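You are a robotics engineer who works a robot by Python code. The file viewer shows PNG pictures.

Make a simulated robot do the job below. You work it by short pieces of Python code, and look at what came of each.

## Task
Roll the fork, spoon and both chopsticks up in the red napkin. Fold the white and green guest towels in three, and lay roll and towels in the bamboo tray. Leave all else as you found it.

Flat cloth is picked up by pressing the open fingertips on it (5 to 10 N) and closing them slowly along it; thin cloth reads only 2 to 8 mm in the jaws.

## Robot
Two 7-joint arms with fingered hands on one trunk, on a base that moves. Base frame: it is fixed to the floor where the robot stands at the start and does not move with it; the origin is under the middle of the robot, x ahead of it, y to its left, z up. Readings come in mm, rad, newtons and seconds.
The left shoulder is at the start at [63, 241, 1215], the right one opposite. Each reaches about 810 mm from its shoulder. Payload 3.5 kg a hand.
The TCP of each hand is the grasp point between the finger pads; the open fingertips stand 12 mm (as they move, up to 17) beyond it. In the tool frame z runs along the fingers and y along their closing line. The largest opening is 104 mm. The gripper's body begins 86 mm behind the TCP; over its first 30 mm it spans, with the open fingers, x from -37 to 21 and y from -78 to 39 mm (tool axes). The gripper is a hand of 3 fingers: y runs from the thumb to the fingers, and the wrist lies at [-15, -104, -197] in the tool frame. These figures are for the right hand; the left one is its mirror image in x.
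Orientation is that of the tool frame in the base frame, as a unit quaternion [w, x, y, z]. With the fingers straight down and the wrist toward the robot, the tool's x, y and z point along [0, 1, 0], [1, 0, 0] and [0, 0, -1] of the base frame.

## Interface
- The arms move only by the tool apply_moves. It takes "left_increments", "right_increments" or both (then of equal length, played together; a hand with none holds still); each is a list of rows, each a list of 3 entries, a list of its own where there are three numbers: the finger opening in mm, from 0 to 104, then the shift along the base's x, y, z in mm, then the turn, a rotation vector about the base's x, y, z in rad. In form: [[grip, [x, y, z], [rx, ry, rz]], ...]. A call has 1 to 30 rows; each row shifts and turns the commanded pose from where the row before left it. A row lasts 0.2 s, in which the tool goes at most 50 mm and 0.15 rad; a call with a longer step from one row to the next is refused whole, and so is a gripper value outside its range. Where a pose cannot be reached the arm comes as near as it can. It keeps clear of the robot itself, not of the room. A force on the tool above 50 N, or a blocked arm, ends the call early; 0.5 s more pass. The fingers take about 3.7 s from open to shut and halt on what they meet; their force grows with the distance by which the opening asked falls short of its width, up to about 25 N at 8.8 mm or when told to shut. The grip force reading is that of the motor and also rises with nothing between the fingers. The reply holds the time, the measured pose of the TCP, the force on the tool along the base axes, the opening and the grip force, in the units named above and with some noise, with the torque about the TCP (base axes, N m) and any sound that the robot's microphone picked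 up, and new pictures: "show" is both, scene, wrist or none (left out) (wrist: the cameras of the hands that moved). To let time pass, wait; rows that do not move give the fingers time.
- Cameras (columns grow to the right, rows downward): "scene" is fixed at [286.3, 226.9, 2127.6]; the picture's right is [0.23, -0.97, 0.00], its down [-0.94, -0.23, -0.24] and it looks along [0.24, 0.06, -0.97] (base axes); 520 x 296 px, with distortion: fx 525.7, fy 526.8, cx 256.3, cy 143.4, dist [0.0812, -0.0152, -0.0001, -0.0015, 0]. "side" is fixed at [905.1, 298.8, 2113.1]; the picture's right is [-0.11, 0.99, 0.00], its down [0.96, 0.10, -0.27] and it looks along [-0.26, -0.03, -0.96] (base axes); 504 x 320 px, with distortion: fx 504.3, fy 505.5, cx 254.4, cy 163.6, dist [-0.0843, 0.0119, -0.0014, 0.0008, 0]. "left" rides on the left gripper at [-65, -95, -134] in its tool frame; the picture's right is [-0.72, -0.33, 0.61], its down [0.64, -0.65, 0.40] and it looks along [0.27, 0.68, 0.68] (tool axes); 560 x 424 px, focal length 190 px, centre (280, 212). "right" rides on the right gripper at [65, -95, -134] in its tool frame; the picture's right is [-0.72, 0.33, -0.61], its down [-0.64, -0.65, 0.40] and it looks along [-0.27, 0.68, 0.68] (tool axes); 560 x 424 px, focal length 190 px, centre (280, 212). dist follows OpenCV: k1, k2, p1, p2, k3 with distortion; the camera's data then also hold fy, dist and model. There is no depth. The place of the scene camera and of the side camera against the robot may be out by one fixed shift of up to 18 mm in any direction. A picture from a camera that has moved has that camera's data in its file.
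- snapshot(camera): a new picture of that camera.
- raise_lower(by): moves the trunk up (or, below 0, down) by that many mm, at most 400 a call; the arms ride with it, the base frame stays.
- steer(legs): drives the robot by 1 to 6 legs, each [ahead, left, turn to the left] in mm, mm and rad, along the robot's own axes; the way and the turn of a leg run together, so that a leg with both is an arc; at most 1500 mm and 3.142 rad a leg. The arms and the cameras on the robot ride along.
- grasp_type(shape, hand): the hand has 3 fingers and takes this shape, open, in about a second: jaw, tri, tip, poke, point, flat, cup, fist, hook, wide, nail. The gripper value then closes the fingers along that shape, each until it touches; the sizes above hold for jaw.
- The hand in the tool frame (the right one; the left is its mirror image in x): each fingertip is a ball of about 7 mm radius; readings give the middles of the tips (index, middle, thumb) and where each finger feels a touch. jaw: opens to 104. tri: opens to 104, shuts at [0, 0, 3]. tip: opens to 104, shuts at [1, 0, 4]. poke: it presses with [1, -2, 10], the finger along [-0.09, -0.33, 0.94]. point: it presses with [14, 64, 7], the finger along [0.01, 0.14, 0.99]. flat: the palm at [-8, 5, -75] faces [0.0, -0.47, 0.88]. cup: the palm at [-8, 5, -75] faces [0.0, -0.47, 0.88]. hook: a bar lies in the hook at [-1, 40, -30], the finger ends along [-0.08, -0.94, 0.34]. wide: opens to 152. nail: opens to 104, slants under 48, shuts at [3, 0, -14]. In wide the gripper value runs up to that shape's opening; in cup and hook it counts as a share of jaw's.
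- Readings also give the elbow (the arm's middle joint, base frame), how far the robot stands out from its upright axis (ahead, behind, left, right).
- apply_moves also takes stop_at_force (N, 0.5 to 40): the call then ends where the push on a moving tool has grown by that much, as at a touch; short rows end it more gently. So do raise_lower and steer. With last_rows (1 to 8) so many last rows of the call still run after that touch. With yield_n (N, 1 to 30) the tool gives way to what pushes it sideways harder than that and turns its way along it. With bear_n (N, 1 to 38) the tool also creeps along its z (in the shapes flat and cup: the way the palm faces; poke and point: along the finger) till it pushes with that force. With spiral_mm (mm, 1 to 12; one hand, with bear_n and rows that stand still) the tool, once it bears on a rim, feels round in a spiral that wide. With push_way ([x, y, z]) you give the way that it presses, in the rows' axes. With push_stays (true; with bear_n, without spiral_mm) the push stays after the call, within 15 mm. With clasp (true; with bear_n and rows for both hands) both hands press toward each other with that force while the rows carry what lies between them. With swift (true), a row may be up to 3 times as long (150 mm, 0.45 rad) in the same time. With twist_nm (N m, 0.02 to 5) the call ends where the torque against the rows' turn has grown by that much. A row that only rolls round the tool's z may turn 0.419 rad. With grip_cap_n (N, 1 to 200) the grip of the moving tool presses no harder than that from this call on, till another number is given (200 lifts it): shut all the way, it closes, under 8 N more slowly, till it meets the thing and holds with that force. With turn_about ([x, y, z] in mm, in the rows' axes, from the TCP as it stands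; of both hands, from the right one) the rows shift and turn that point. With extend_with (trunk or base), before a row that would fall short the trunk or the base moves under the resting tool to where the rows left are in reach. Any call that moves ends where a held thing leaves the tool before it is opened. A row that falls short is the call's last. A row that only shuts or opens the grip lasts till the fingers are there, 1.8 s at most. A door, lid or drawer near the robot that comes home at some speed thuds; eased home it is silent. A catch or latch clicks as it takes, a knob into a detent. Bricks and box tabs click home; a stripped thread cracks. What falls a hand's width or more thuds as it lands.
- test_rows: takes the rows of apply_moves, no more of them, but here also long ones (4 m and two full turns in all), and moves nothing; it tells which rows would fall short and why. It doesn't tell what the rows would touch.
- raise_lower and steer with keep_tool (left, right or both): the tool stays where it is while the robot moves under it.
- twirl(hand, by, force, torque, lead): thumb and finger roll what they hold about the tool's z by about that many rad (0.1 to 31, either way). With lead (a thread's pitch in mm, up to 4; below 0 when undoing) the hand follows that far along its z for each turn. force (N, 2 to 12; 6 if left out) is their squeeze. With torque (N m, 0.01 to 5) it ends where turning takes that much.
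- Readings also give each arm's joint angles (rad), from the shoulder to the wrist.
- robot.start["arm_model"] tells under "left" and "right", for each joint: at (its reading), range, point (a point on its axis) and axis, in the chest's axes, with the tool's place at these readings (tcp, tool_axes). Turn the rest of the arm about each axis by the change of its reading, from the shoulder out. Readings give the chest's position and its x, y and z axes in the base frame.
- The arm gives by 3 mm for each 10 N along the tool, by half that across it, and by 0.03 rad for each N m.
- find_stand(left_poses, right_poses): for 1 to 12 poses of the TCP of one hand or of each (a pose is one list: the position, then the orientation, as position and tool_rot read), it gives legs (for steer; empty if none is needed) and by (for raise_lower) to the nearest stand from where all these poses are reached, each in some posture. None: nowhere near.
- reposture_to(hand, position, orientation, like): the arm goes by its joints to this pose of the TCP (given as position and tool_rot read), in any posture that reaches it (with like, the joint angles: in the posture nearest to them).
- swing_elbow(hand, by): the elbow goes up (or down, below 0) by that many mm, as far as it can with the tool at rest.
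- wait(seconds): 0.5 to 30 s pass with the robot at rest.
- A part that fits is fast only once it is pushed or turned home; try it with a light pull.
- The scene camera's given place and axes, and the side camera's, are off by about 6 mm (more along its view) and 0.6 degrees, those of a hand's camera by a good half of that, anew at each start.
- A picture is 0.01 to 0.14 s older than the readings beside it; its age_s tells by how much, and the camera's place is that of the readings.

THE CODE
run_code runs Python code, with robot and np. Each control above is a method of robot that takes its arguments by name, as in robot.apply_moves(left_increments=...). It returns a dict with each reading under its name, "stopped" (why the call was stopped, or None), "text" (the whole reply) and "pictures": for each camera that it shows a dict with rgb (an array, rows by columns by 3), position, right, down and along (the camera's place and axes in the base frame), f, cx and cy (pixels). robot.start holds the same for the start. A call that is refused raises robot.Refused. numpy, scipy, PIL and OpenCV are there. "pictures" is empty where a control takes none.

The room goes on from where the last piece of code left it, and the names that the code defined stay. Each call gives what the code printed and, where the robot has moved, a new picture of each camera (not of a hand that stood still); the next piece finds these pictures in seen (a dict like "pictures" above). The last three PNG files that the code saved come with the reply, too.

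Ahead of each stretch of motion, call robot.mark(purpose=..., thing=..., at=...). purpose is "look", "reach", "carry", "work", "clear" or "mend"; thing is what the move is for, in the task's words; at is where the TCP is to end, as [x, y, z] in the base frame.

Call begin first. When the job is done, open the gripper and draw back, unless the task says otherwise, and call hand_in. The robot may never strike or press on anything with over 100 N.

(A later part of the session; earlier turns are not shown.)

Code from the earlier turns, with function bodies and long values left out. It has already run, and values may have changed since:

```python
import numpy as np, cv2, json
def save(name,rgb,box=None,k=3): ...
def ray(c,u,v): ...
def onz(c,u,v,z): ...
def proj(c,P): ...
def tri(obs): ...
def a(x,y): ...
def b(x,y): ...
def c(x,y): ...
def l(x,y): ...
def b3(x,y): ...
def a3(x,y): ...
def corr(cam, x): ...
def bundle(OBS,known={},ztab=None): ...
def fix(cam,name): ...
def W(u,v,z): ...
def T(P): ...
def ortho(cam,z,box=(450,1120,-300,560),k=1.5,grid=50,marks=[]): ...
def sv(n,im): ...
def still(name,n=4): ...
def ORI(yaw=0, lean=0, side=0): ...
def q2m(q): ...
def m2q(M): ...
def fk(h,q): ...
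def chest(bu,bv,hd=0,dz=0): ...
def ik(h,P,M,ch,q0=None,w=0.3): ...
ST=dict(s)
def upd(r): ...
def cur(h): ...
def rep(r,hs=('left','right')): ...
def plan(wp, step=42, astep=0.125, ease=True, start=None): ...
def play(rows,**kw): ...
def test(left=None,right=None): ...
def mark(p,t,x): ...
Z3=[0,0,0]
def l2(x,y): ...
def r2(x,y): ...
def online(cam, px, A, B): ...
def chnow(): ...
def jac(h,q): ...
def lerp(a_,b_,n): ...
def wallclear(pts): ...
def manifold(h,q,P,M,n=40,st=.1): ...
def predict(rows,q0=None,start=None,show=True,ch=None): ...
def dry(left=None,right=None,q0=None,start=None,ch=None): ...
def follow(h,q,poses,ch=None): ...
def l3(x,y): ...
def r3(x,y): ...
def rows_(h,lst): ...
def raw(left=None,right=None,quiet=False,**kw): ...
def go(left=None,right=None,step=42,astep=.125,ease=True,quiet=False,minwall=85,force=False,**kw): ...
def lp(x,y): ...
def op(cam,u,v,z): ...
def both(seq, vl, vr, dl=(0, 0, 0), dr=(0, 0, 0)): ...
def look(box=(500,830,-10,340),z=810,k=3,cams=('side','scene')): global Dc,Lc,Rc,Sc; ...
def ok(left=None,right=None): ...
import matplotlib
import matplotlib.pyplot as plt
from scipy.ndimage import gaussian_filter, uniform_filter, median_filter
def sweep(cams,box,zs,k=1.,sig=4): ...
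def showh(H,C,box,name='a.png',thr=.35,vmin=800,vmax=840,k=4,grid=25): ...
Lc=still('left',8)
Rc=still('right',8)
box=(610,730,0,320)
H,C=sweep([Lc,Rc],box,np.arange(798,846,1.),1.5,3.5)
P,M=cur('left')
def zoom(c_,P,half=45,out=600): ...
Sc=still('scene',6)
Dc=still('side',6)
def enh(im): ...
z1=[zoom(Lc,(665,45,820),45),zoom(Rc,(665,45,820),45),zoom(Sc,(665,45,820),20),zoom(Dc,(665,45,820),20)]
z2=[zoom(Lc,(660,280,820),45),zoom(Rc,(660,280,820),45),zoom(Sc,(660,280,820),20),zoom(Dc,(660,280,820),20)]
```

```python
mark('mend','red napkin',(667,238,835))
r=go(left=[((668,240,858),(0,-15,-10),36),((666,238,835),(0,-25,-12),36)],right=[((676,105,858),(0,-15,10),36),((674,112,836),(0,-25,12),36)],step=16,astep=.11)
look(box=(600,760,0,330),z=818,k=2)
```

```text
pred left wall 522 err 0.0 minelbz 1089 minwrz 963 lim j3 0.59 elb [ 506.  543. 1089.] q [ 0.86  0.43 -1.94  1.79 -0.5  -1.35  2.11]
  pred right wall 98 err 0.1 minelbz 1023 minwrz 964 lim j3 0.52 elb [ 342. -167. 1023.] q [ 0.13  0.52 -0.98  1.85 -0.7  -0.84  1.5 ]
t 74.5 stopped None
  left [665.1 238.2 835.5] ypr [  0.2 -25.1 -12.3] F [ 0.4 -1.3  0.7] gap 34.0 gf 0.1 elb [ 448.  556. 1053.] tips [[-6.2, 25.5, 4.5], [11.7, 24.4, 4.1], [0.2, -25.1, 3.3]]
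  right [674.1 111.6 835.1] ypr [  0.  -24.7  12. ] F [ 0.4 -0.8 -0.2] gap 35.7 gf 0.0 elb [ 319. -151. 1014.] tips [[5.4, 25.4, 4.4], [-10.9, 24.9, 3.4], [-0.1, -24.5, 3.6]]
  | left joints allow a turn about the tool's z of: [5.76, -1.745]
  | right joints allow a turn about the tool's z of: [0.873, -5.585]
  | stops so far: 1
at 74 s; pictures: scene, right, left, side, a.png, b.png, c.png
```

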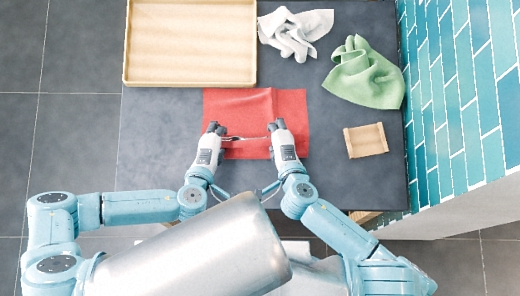

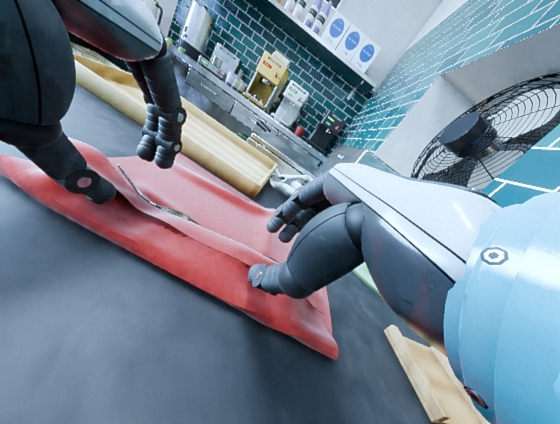

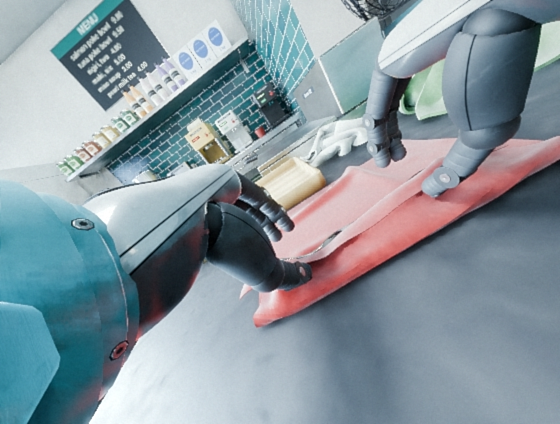

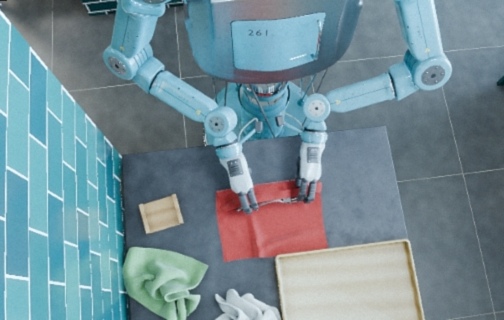

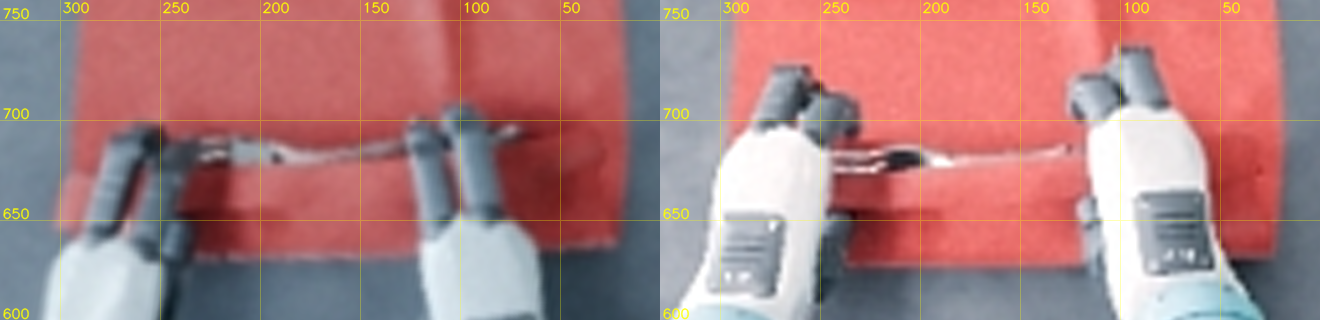

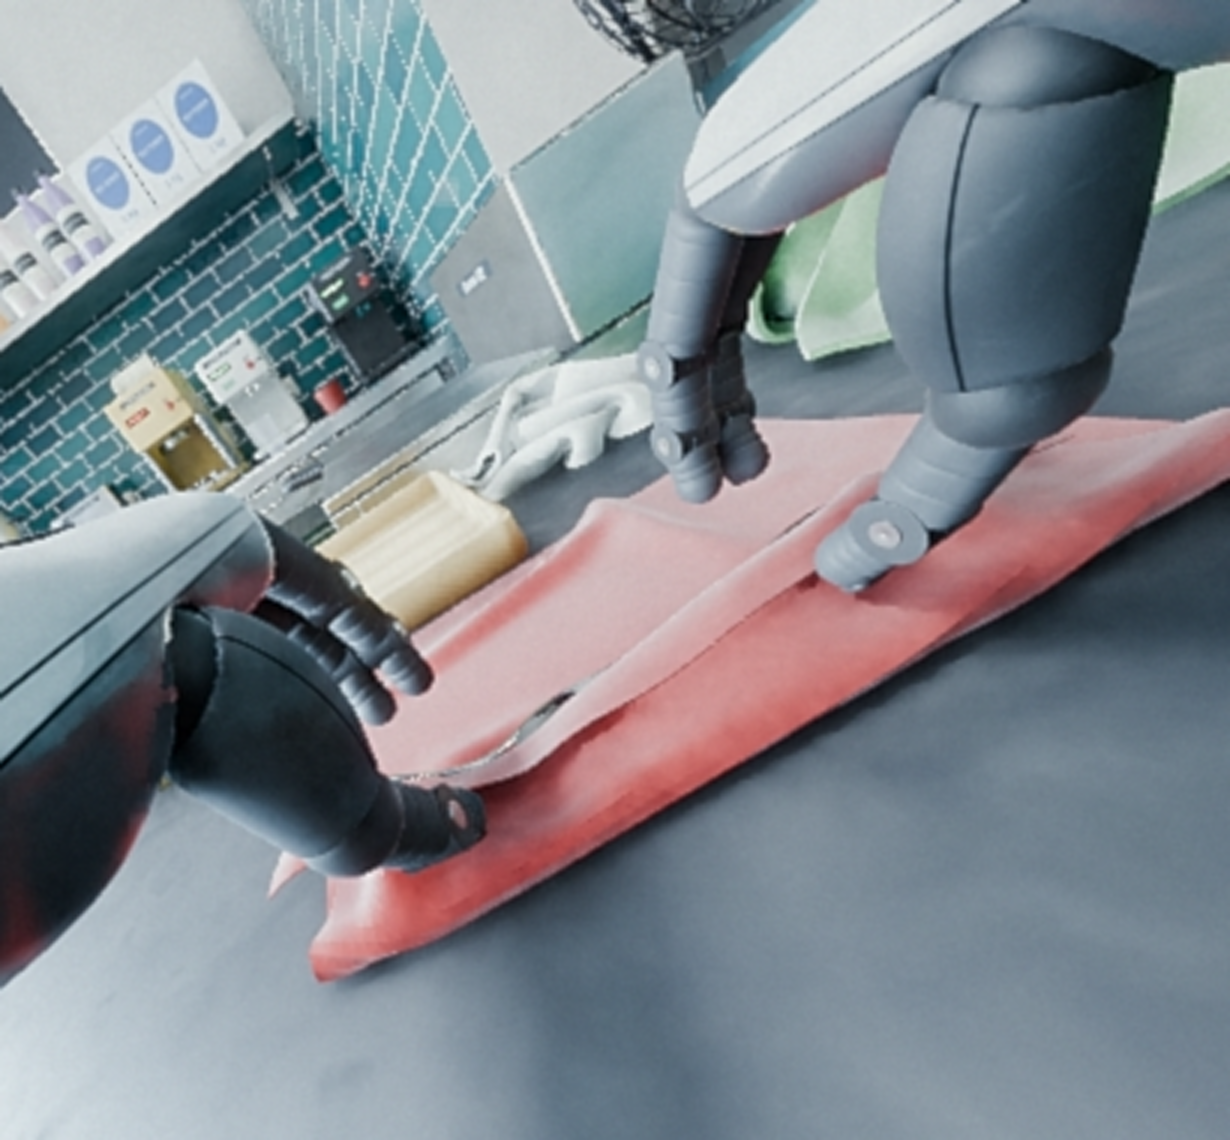

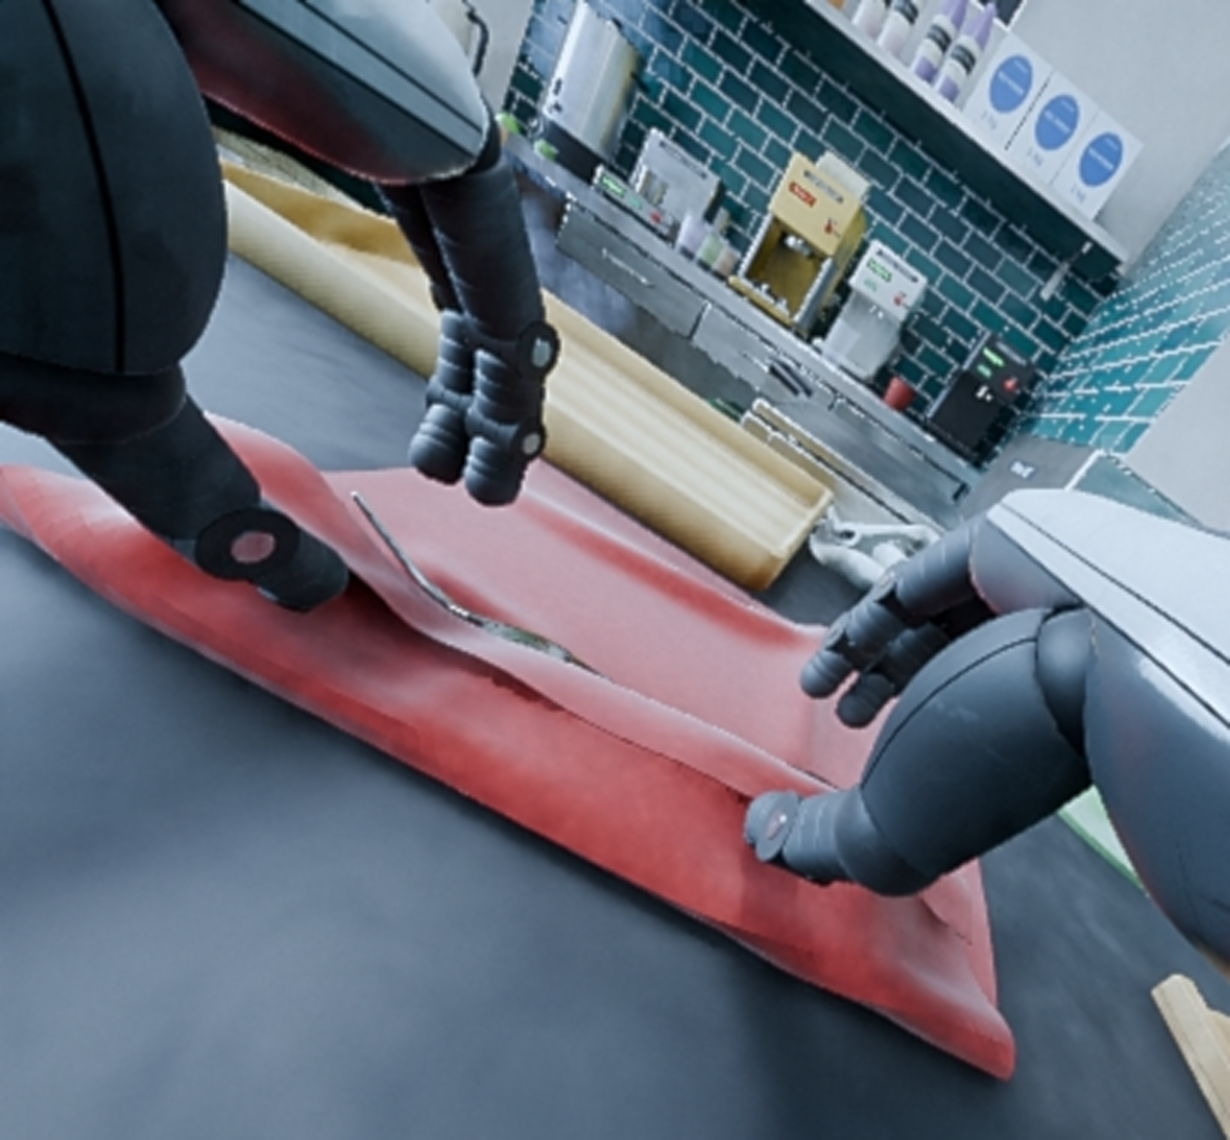

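```python
vv=[40,75,100,125,150,175,200,238,265,303];uu=[672,667,664,661,658,657,656,655,654,650]
def oncurve(cam,px):
    p,r_=ray(cam,*px);p=T(p);r_=T(r_);t=100
    for i in range(20): q=p+r_*t;t=(np.interp(q[1],vv,uu)-p[0])/r_[0]
    return p+r_*t
for x,y in[(205,412),(350,570),(385,602),(415,630),(450,647),(500,672),(560,708),(640,748),(740,795),(970,942)]: print('R',oncurve(Rc,(x/3,y/3)))
for x,y in[(270,895),(470,790),(520,775),(570,735),(625,705),(700,650),(810,575),(1040,455)]: print('L',oncurve(Lc,(150+x/3,y/3)))
for h in('left','right'):
    P,M=cur(h);print(h,np.array([T(P+M@np.array(t)) for t in ST[h+'_fingertips']]))
box=(610,730,0,320)
H,C=sweep([still('left',6),still('right',6)],box,np.arange(798,846,1.),1.5,3.);showh(H,C,box)
```

```text
R [653.   274.53 838.4 ]
R [655.04 236.56 819.36]
R [655.3  226.45 816.11]
R [655.54 217.42 813.06]
R [655.79 207.95 813.9 ]
R [656.23 194.13 814.86]
R [656.94 176.4  814.15]
R [657.89 152.73 815.59]
R [661.39 121.77 816.5 ]
R [672.    27.53 804.46]
L [650.26 300.49 825.47]
L [655.13 233.12 817.59]
L [655.52 218.22 812.72]
L [656.02 199.41 815.7 ]
L [656.75 181.29 814.41]
L [657.79 155.32 816.92]
L [661.86 117.81 816.78]
L [671.99  40.08 804.1 ]
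left [[689.55 231.26 843.54]
 [689.94 248.83 839.97]
 [643.79 237.58 821.89]]
right [[698.46 117.84 842.82]
 [699.02 101.69 840.43]
 [653.28 112.26 821.65]]
at 74 s; pictures: a.png
```

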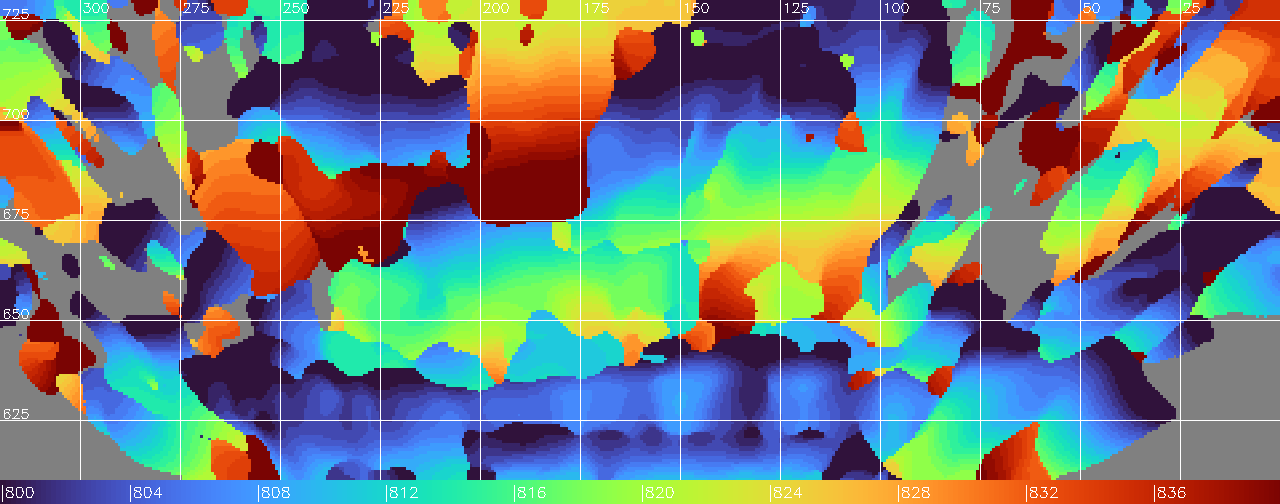

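```python
mark('mend','red napkin',(675,257,842))
r=go(left=[((666,256,835.5),None,36),((677,257,836),None,36)],step=6,quiet=True)
r=raw(left=[(30,(1,0,2)),(24,(0,0,2)),(18,(-.5,0,1.5)),(12,(-1,0,1)),(6,(-1,0,.5)),(0,Z3),(0,Z3)],grip_cap_n=200)
look(box=(600,760,0,330),z=818,k=2)
```

```text
t 78.3 stopped None
  left [675.7 256.5 842.5] ypr [  0.3 -25.  -12.3] F [ 0.4 -0.6  0.4] gap 0.0 gf 24.8 elb [ 452.  572. 1063.] tips [[-7.3, 3.8, 3.8], [10.5, 0.1, 3.8], [0.0, -5.2, 2.5]]
  | left_mean force: [0.45, -0.62, 0.23]
  | right_mean force: [0.48, -0.83, 0.05]
  | left joints allow a turn about the tool's z of: [5.76, -2.094]
  | stops so far: 1
at 79 s; pictures: scene, left, side, a.png, b.png, c.png
```

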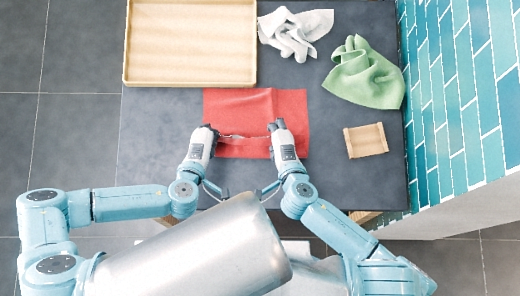

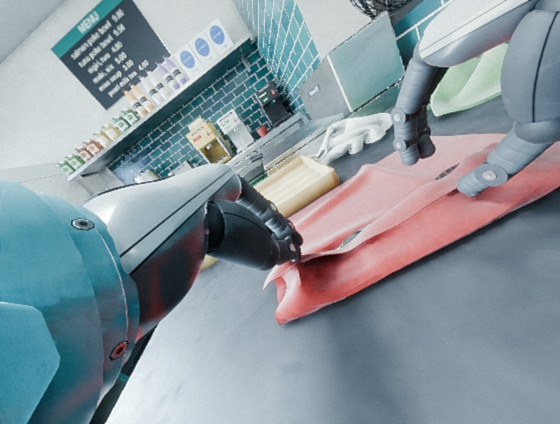

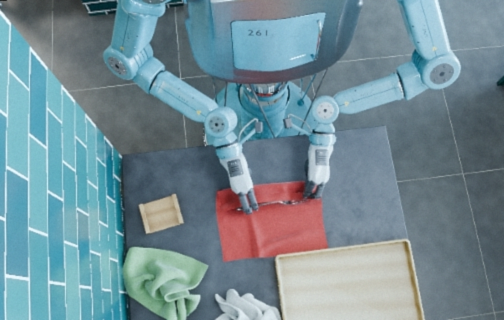

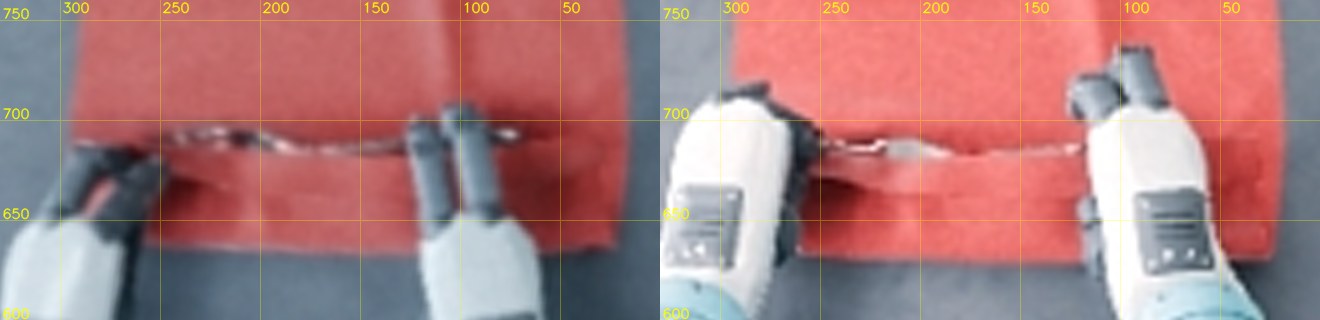

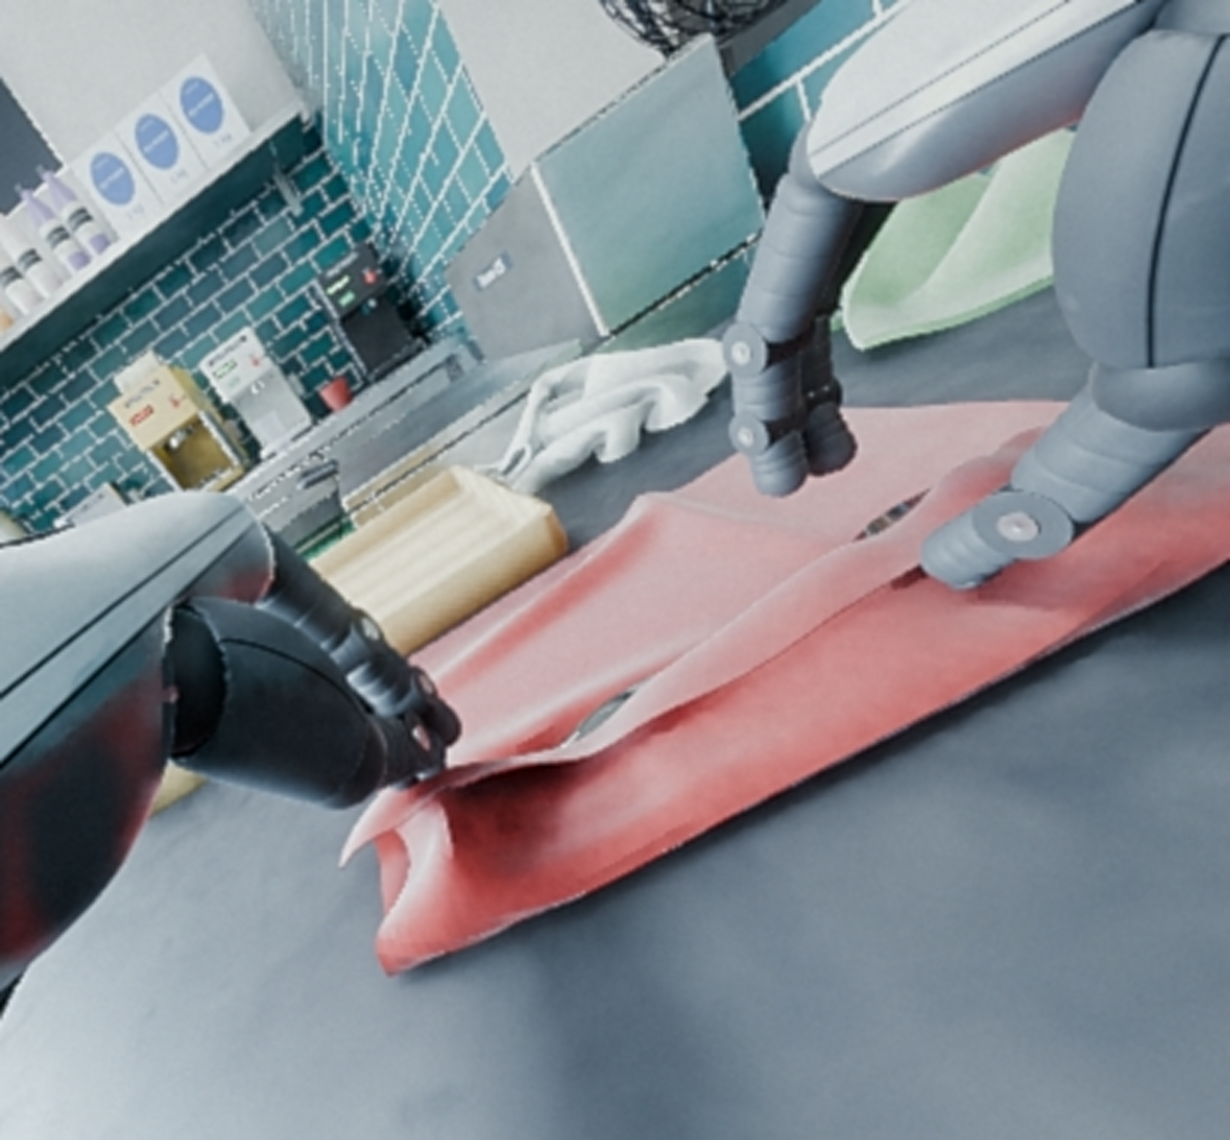

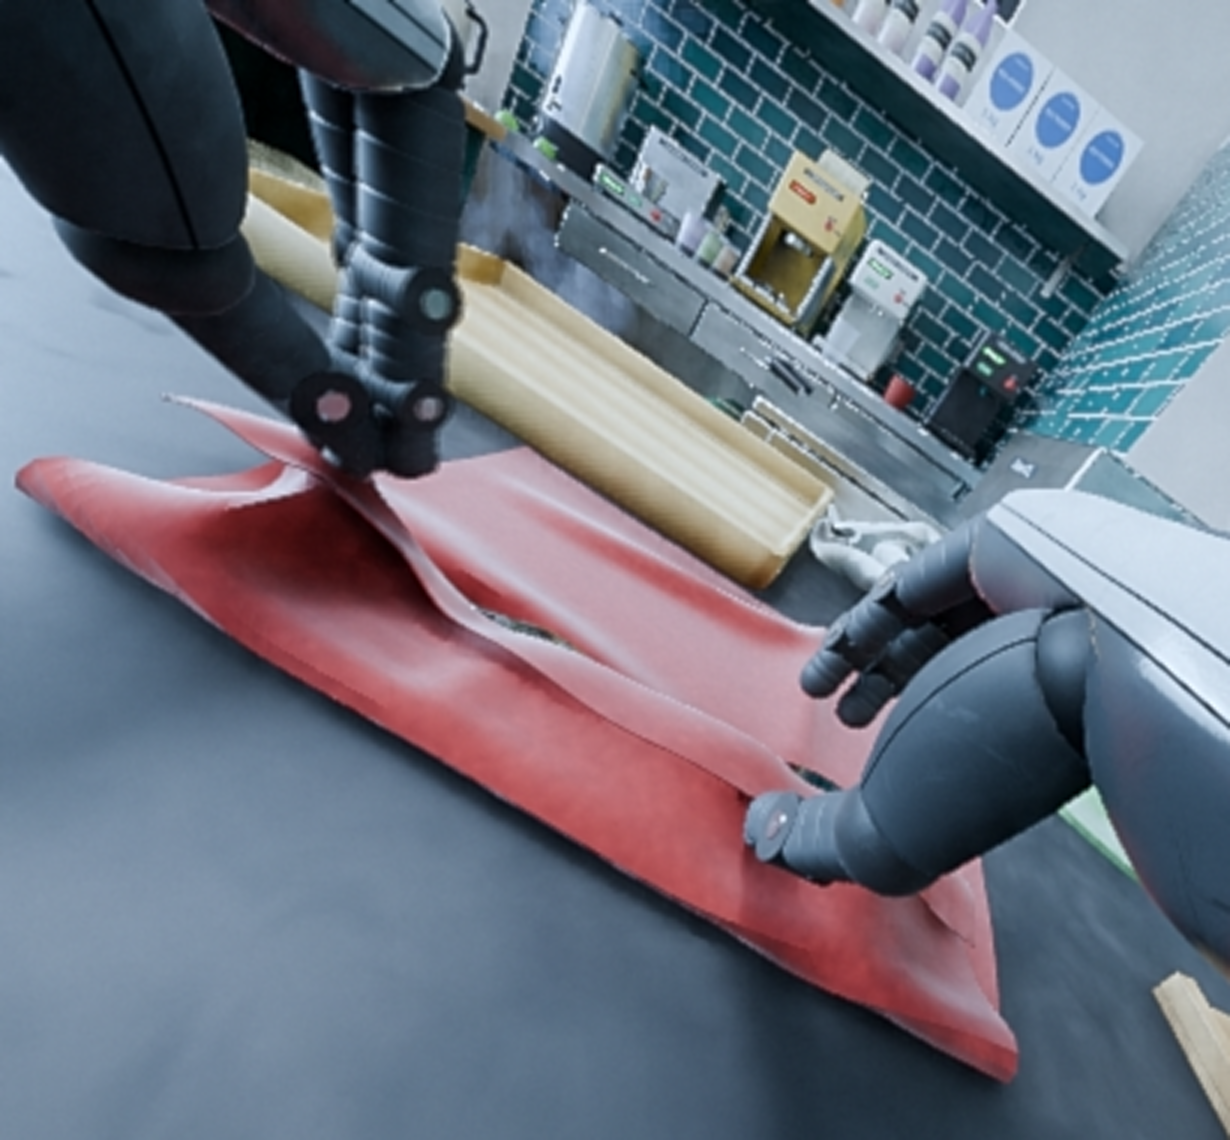

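```python
mark('mend','red napkin',(685,257,857))
r=go(left=[((685,256.5,857),(0,-5,-12),0)],step=8,astep=.09)
look(box=(600,760,0,330),z=818,k=2)
```

```text
pred left wall 550 err 0.2 minelbz 1067 minwrz 979 lim j3 0.62 elb [ 491.  576. 1095.] q [ 0.8   0.56 -1.51  1.89  0.03 -1.17  1.64]
t 81.4 stopped None
  left [685.6 256.8 857.8] ypr [ -0.1  -5.3 -12. ] F [0.1 0.8 0.6] gap 0.0 gf 3.1 elb [ 492.  576. 1095.] tips [[-6.9, 4.4, 4.3], [11.6, 1.6, 3.8], [0.4, -4.1, 2.0]]
  | left joints allow a turn about the tool's z of: [6.109, -1.92]
  | stops so far: 1
at 81 s; pictures: scene, left, side, a.png, b.png, c.png
```

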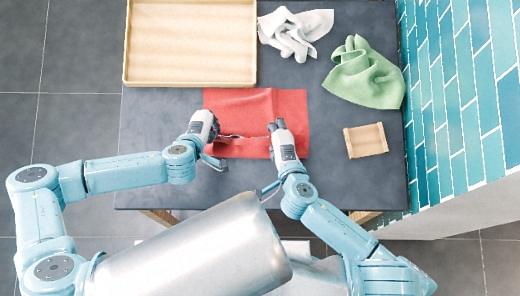

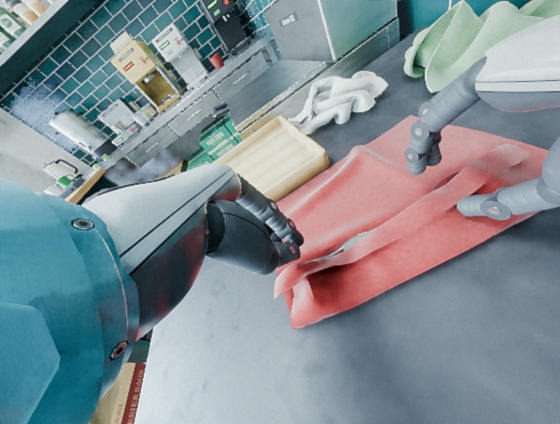

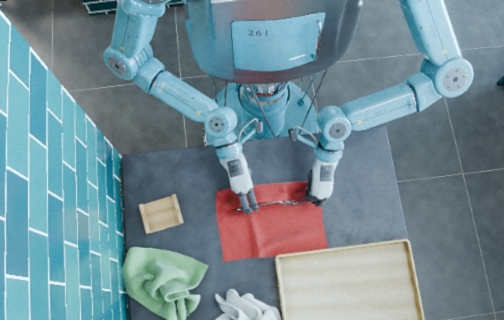

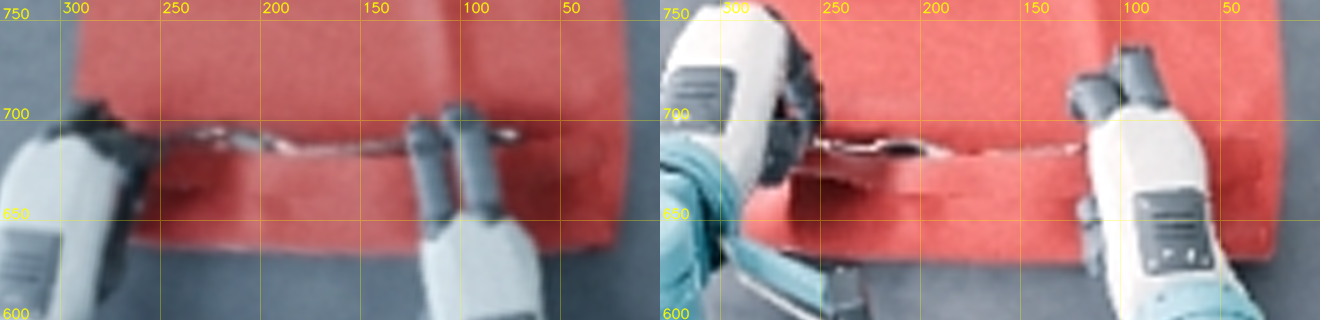

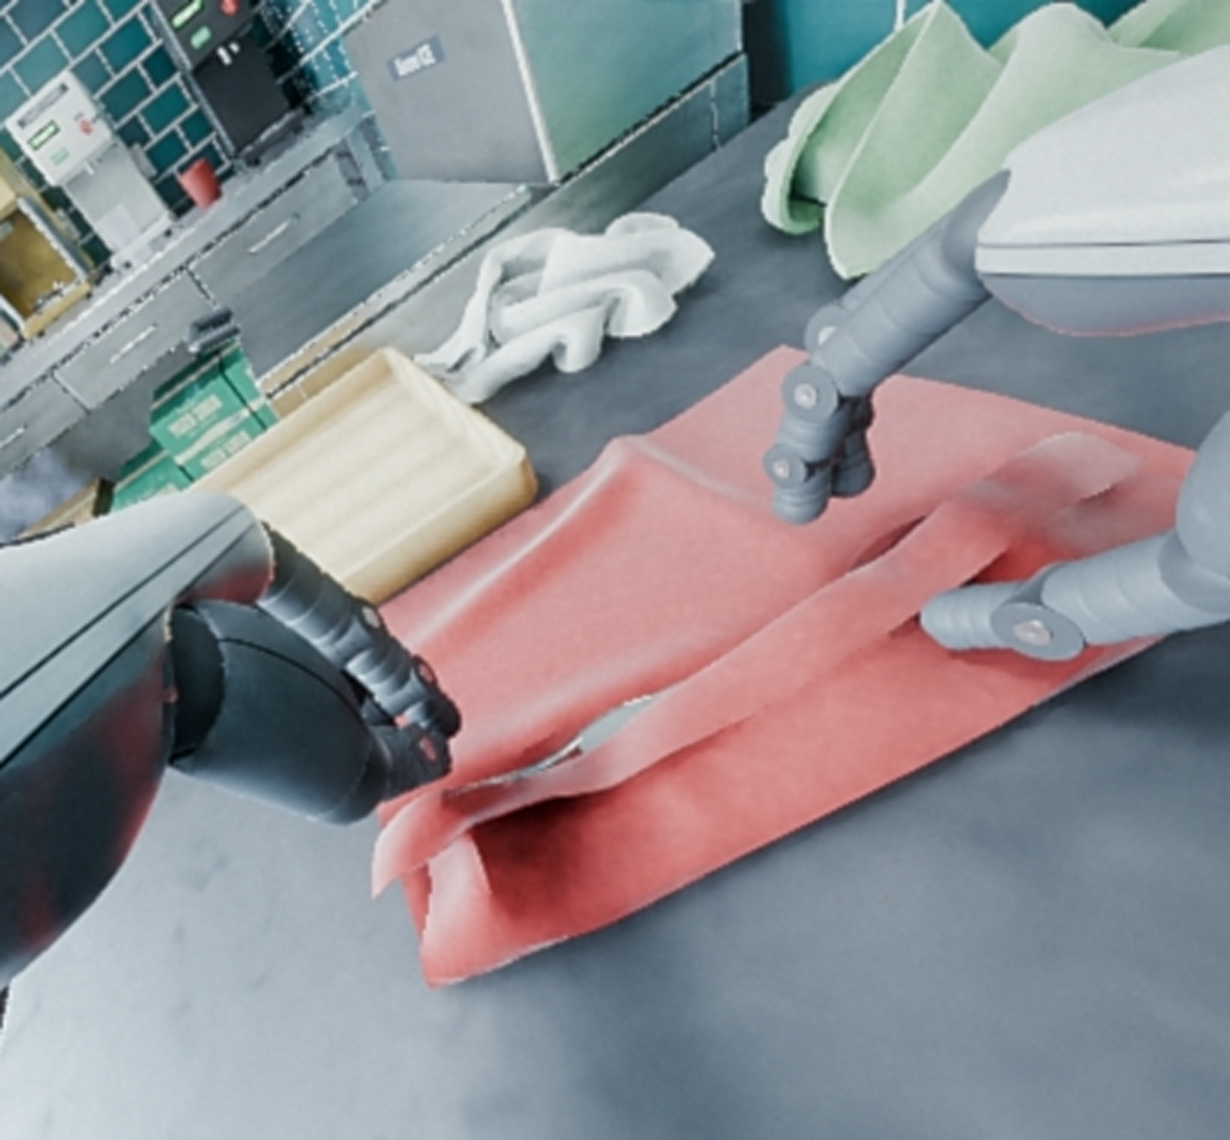

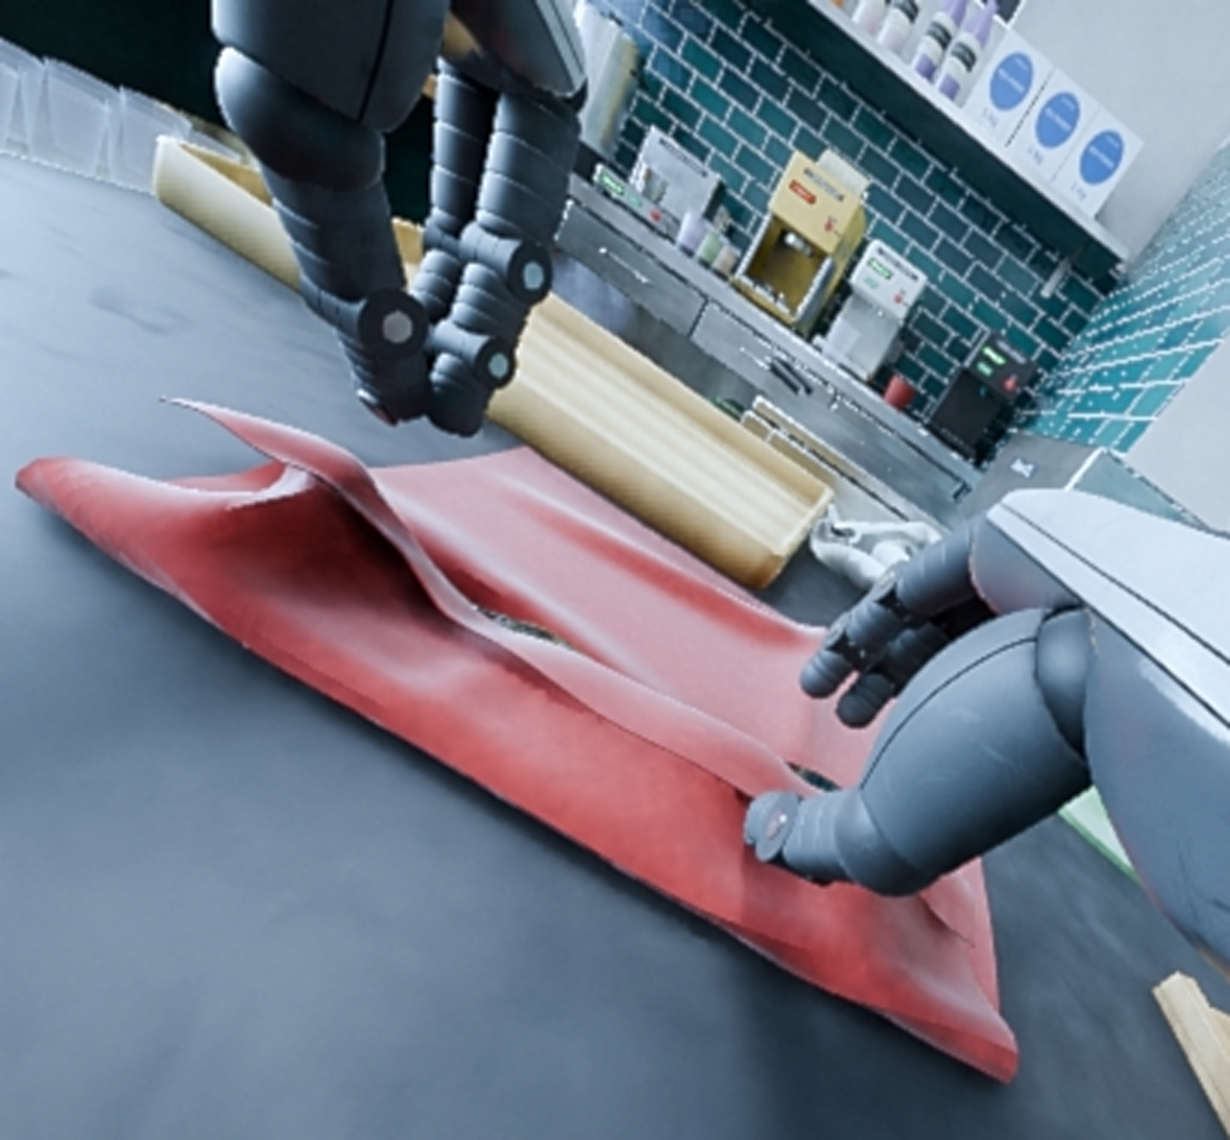

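```python
Sc=still('scene',6);Lc=still('left',4);Rc=still('right',4)
X,e_=tri([(Rc,163/3,399/3),(Lc,150+376/3,897/3)]);print('corner',T(X),e_)
X,e_=tri([(Rc,228/3,510/3),(Lc,150+492/3,897/3)]);print('ridge foot',T(X),e_)
X,e_=tri([(Rc,16/3,485/3),(Lc,150+430/3,985/3)]);print('near fold end',T(X),e_)
def curve_match(cA,ptsA,cB,ptsB):
    pb=np.array(ptsB,float);t=np.linspace(0,1,40)[:,None];pb=np.vstack([pb[i]*(1-t)+pb[i+1]*t for i in range(len(pb)-1)])
    for pa in ptsA:
        c_=[tri([(cA,*pa),(cB,*q)]) for q in pb[::2]];i=int(np.argmin([x[1][0] for x in c_]));print(np.round(pa),T(c_[i][0]),c_[i][1])
z1,o1=zoom(Lc,(668,260,828),45,900);z2,o2=zoom(Rc,(668,260,828),45,900)
sv('a.png',np.hstack([enh(z1),enh(z2)]));print(o1,o2)
sv('b.png',ortho(Sc,828,(620,720,150,320),6,25))
```

```text
corner [665.71 298.02 826.26] [0.1, 0.1]
ridge foot [650.84 263.99 819.5 ] [0.6, 0.6]
near fold end [641.68 298.12 804.36] [0.8, 0.8]
(262, 232, 10.0) (60, 115, 10.0)
at 81 s; pictures: a.png, b.png
```

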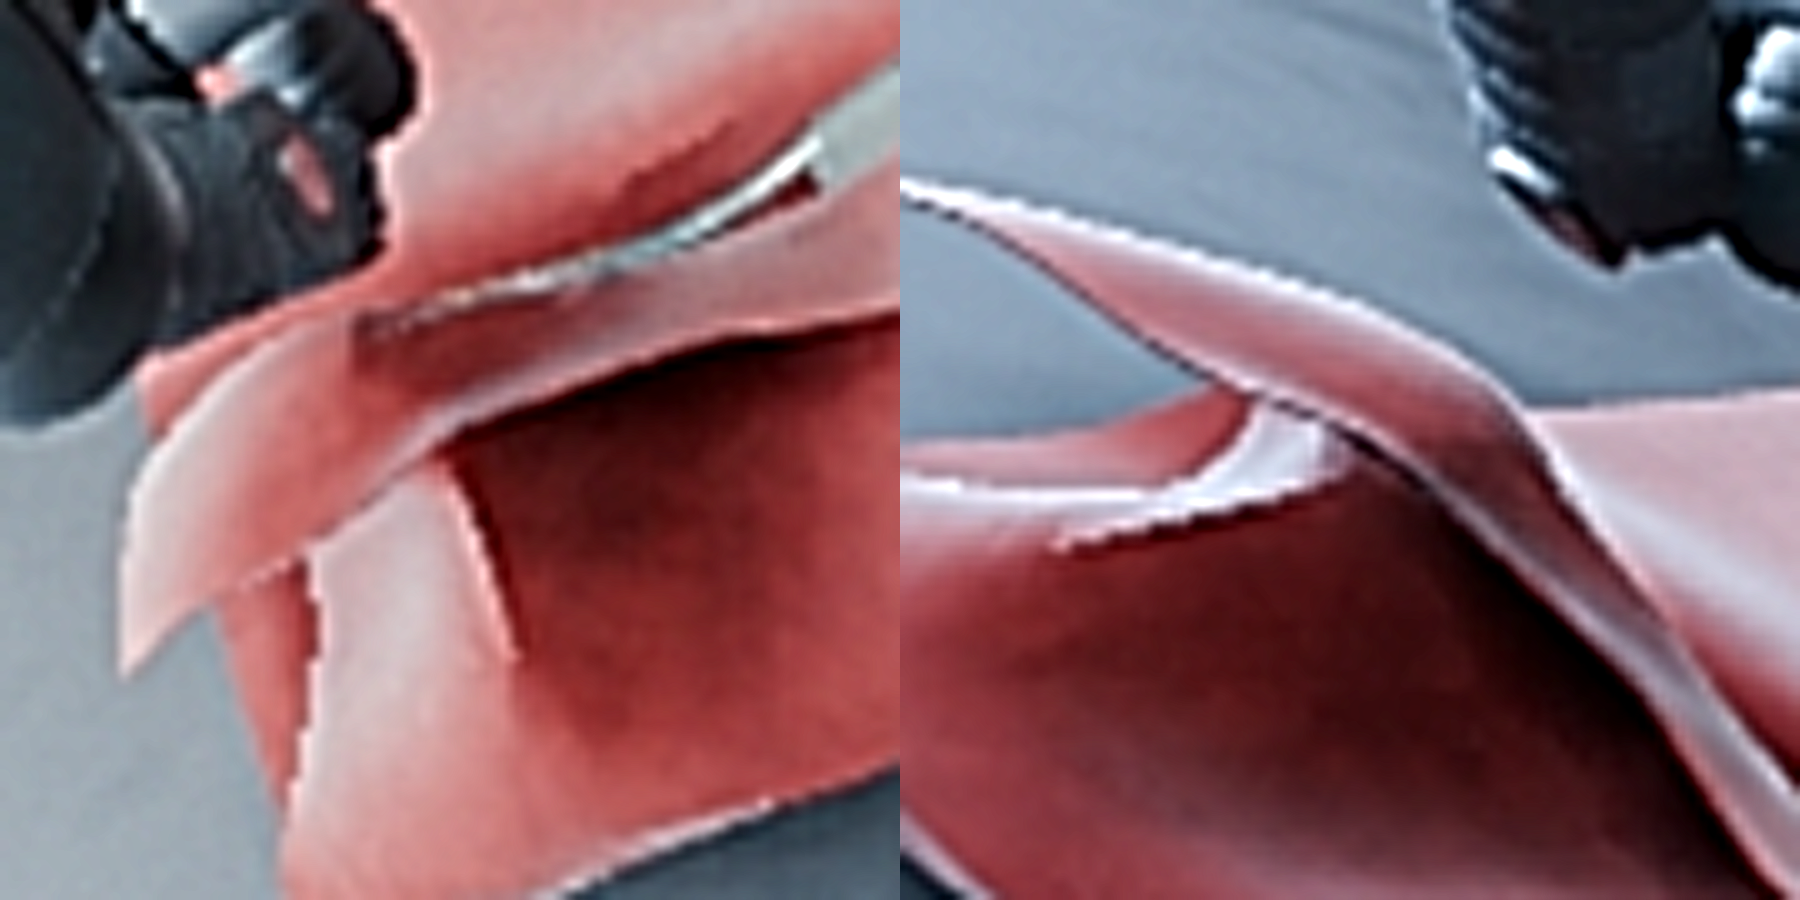

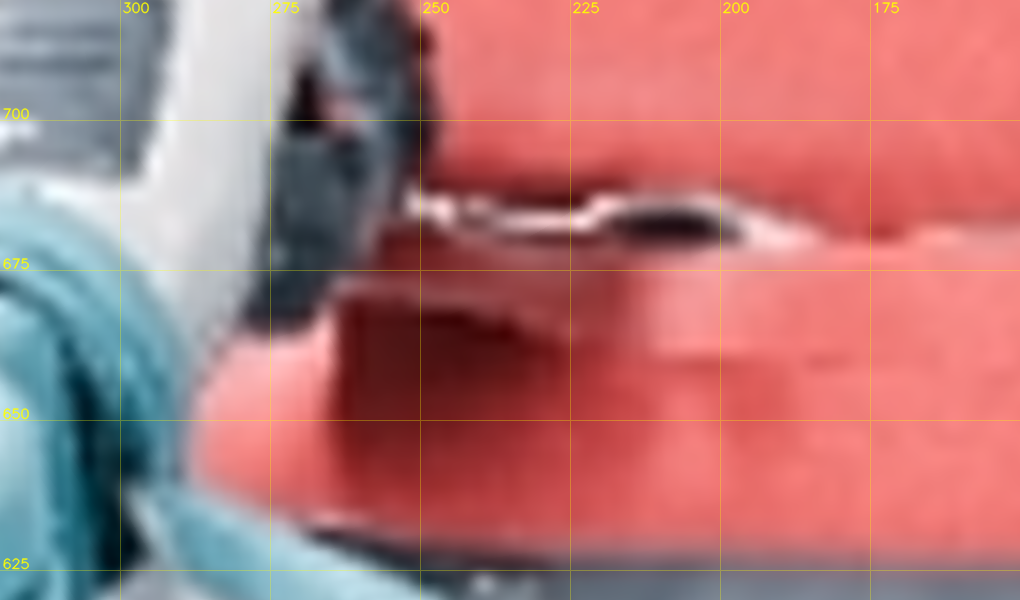

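```python
mark('mend','red napkin',(673,288,830))
r=go(left=[((662,280,852),(0,-30,-5),26),((655,288,832),(0,-44,0),26),((672,288,830),(0,-45,0),26)],step=11,astep=.11)
r=raw(left=[(16,Z3),(8,Z3),(0,Z3),(0,Z3)],grip_cap_n=200)
look(box=(600,760,0,330),z=818,k=2)
```

```text
pred left wall 542 err 0.1 minelbz 1047 minwrz 896 lim j5 0.44 elb [ 455.  538. 1048.] q [ 0.63  0.42 -1.85  1.58 -0.94 -1.54  2.06]
t 83.8 stopped None
  left [672.2 287.8 829.6] ypr [ -0.  -45.   -0.2] F [-1.3 -3.2 -1.5] gap 24.9 gf 0.0 elb [ 430.  543. 1038.] tips [[-5.7, 20.8, 4.0], [11.0, 20.0, 4.0], [-0.2, -20.8, 3.2]]
  | left joints allow a turn about the tool's z of: [4.538, -1.047]
  | stops so far: 1
t 87.4 stopped None
  left [672.2 287.9 829.5] ypr [ -0.  -45.   -0.2] F [-1.1 -2.8 -1. ] gap 0.0 gf 25.0 elb [ 430.  543. 1038.] tips [[-5.4, 5.2, 4.8], [10.9, -6.0, 1.5], [-0.9, -6.1, 3.9]]
  | left_mean force: [-0.22, -3.22, -1.35]
  | right_mean force: [0.46, -0.84, 0.06]
  | left joints allow a turn about the tool's z of: [4.538, -1.047]
  | stops so far: 1
at 88 s; pictures: scene, left, side, a.png, b.png, c.png
```

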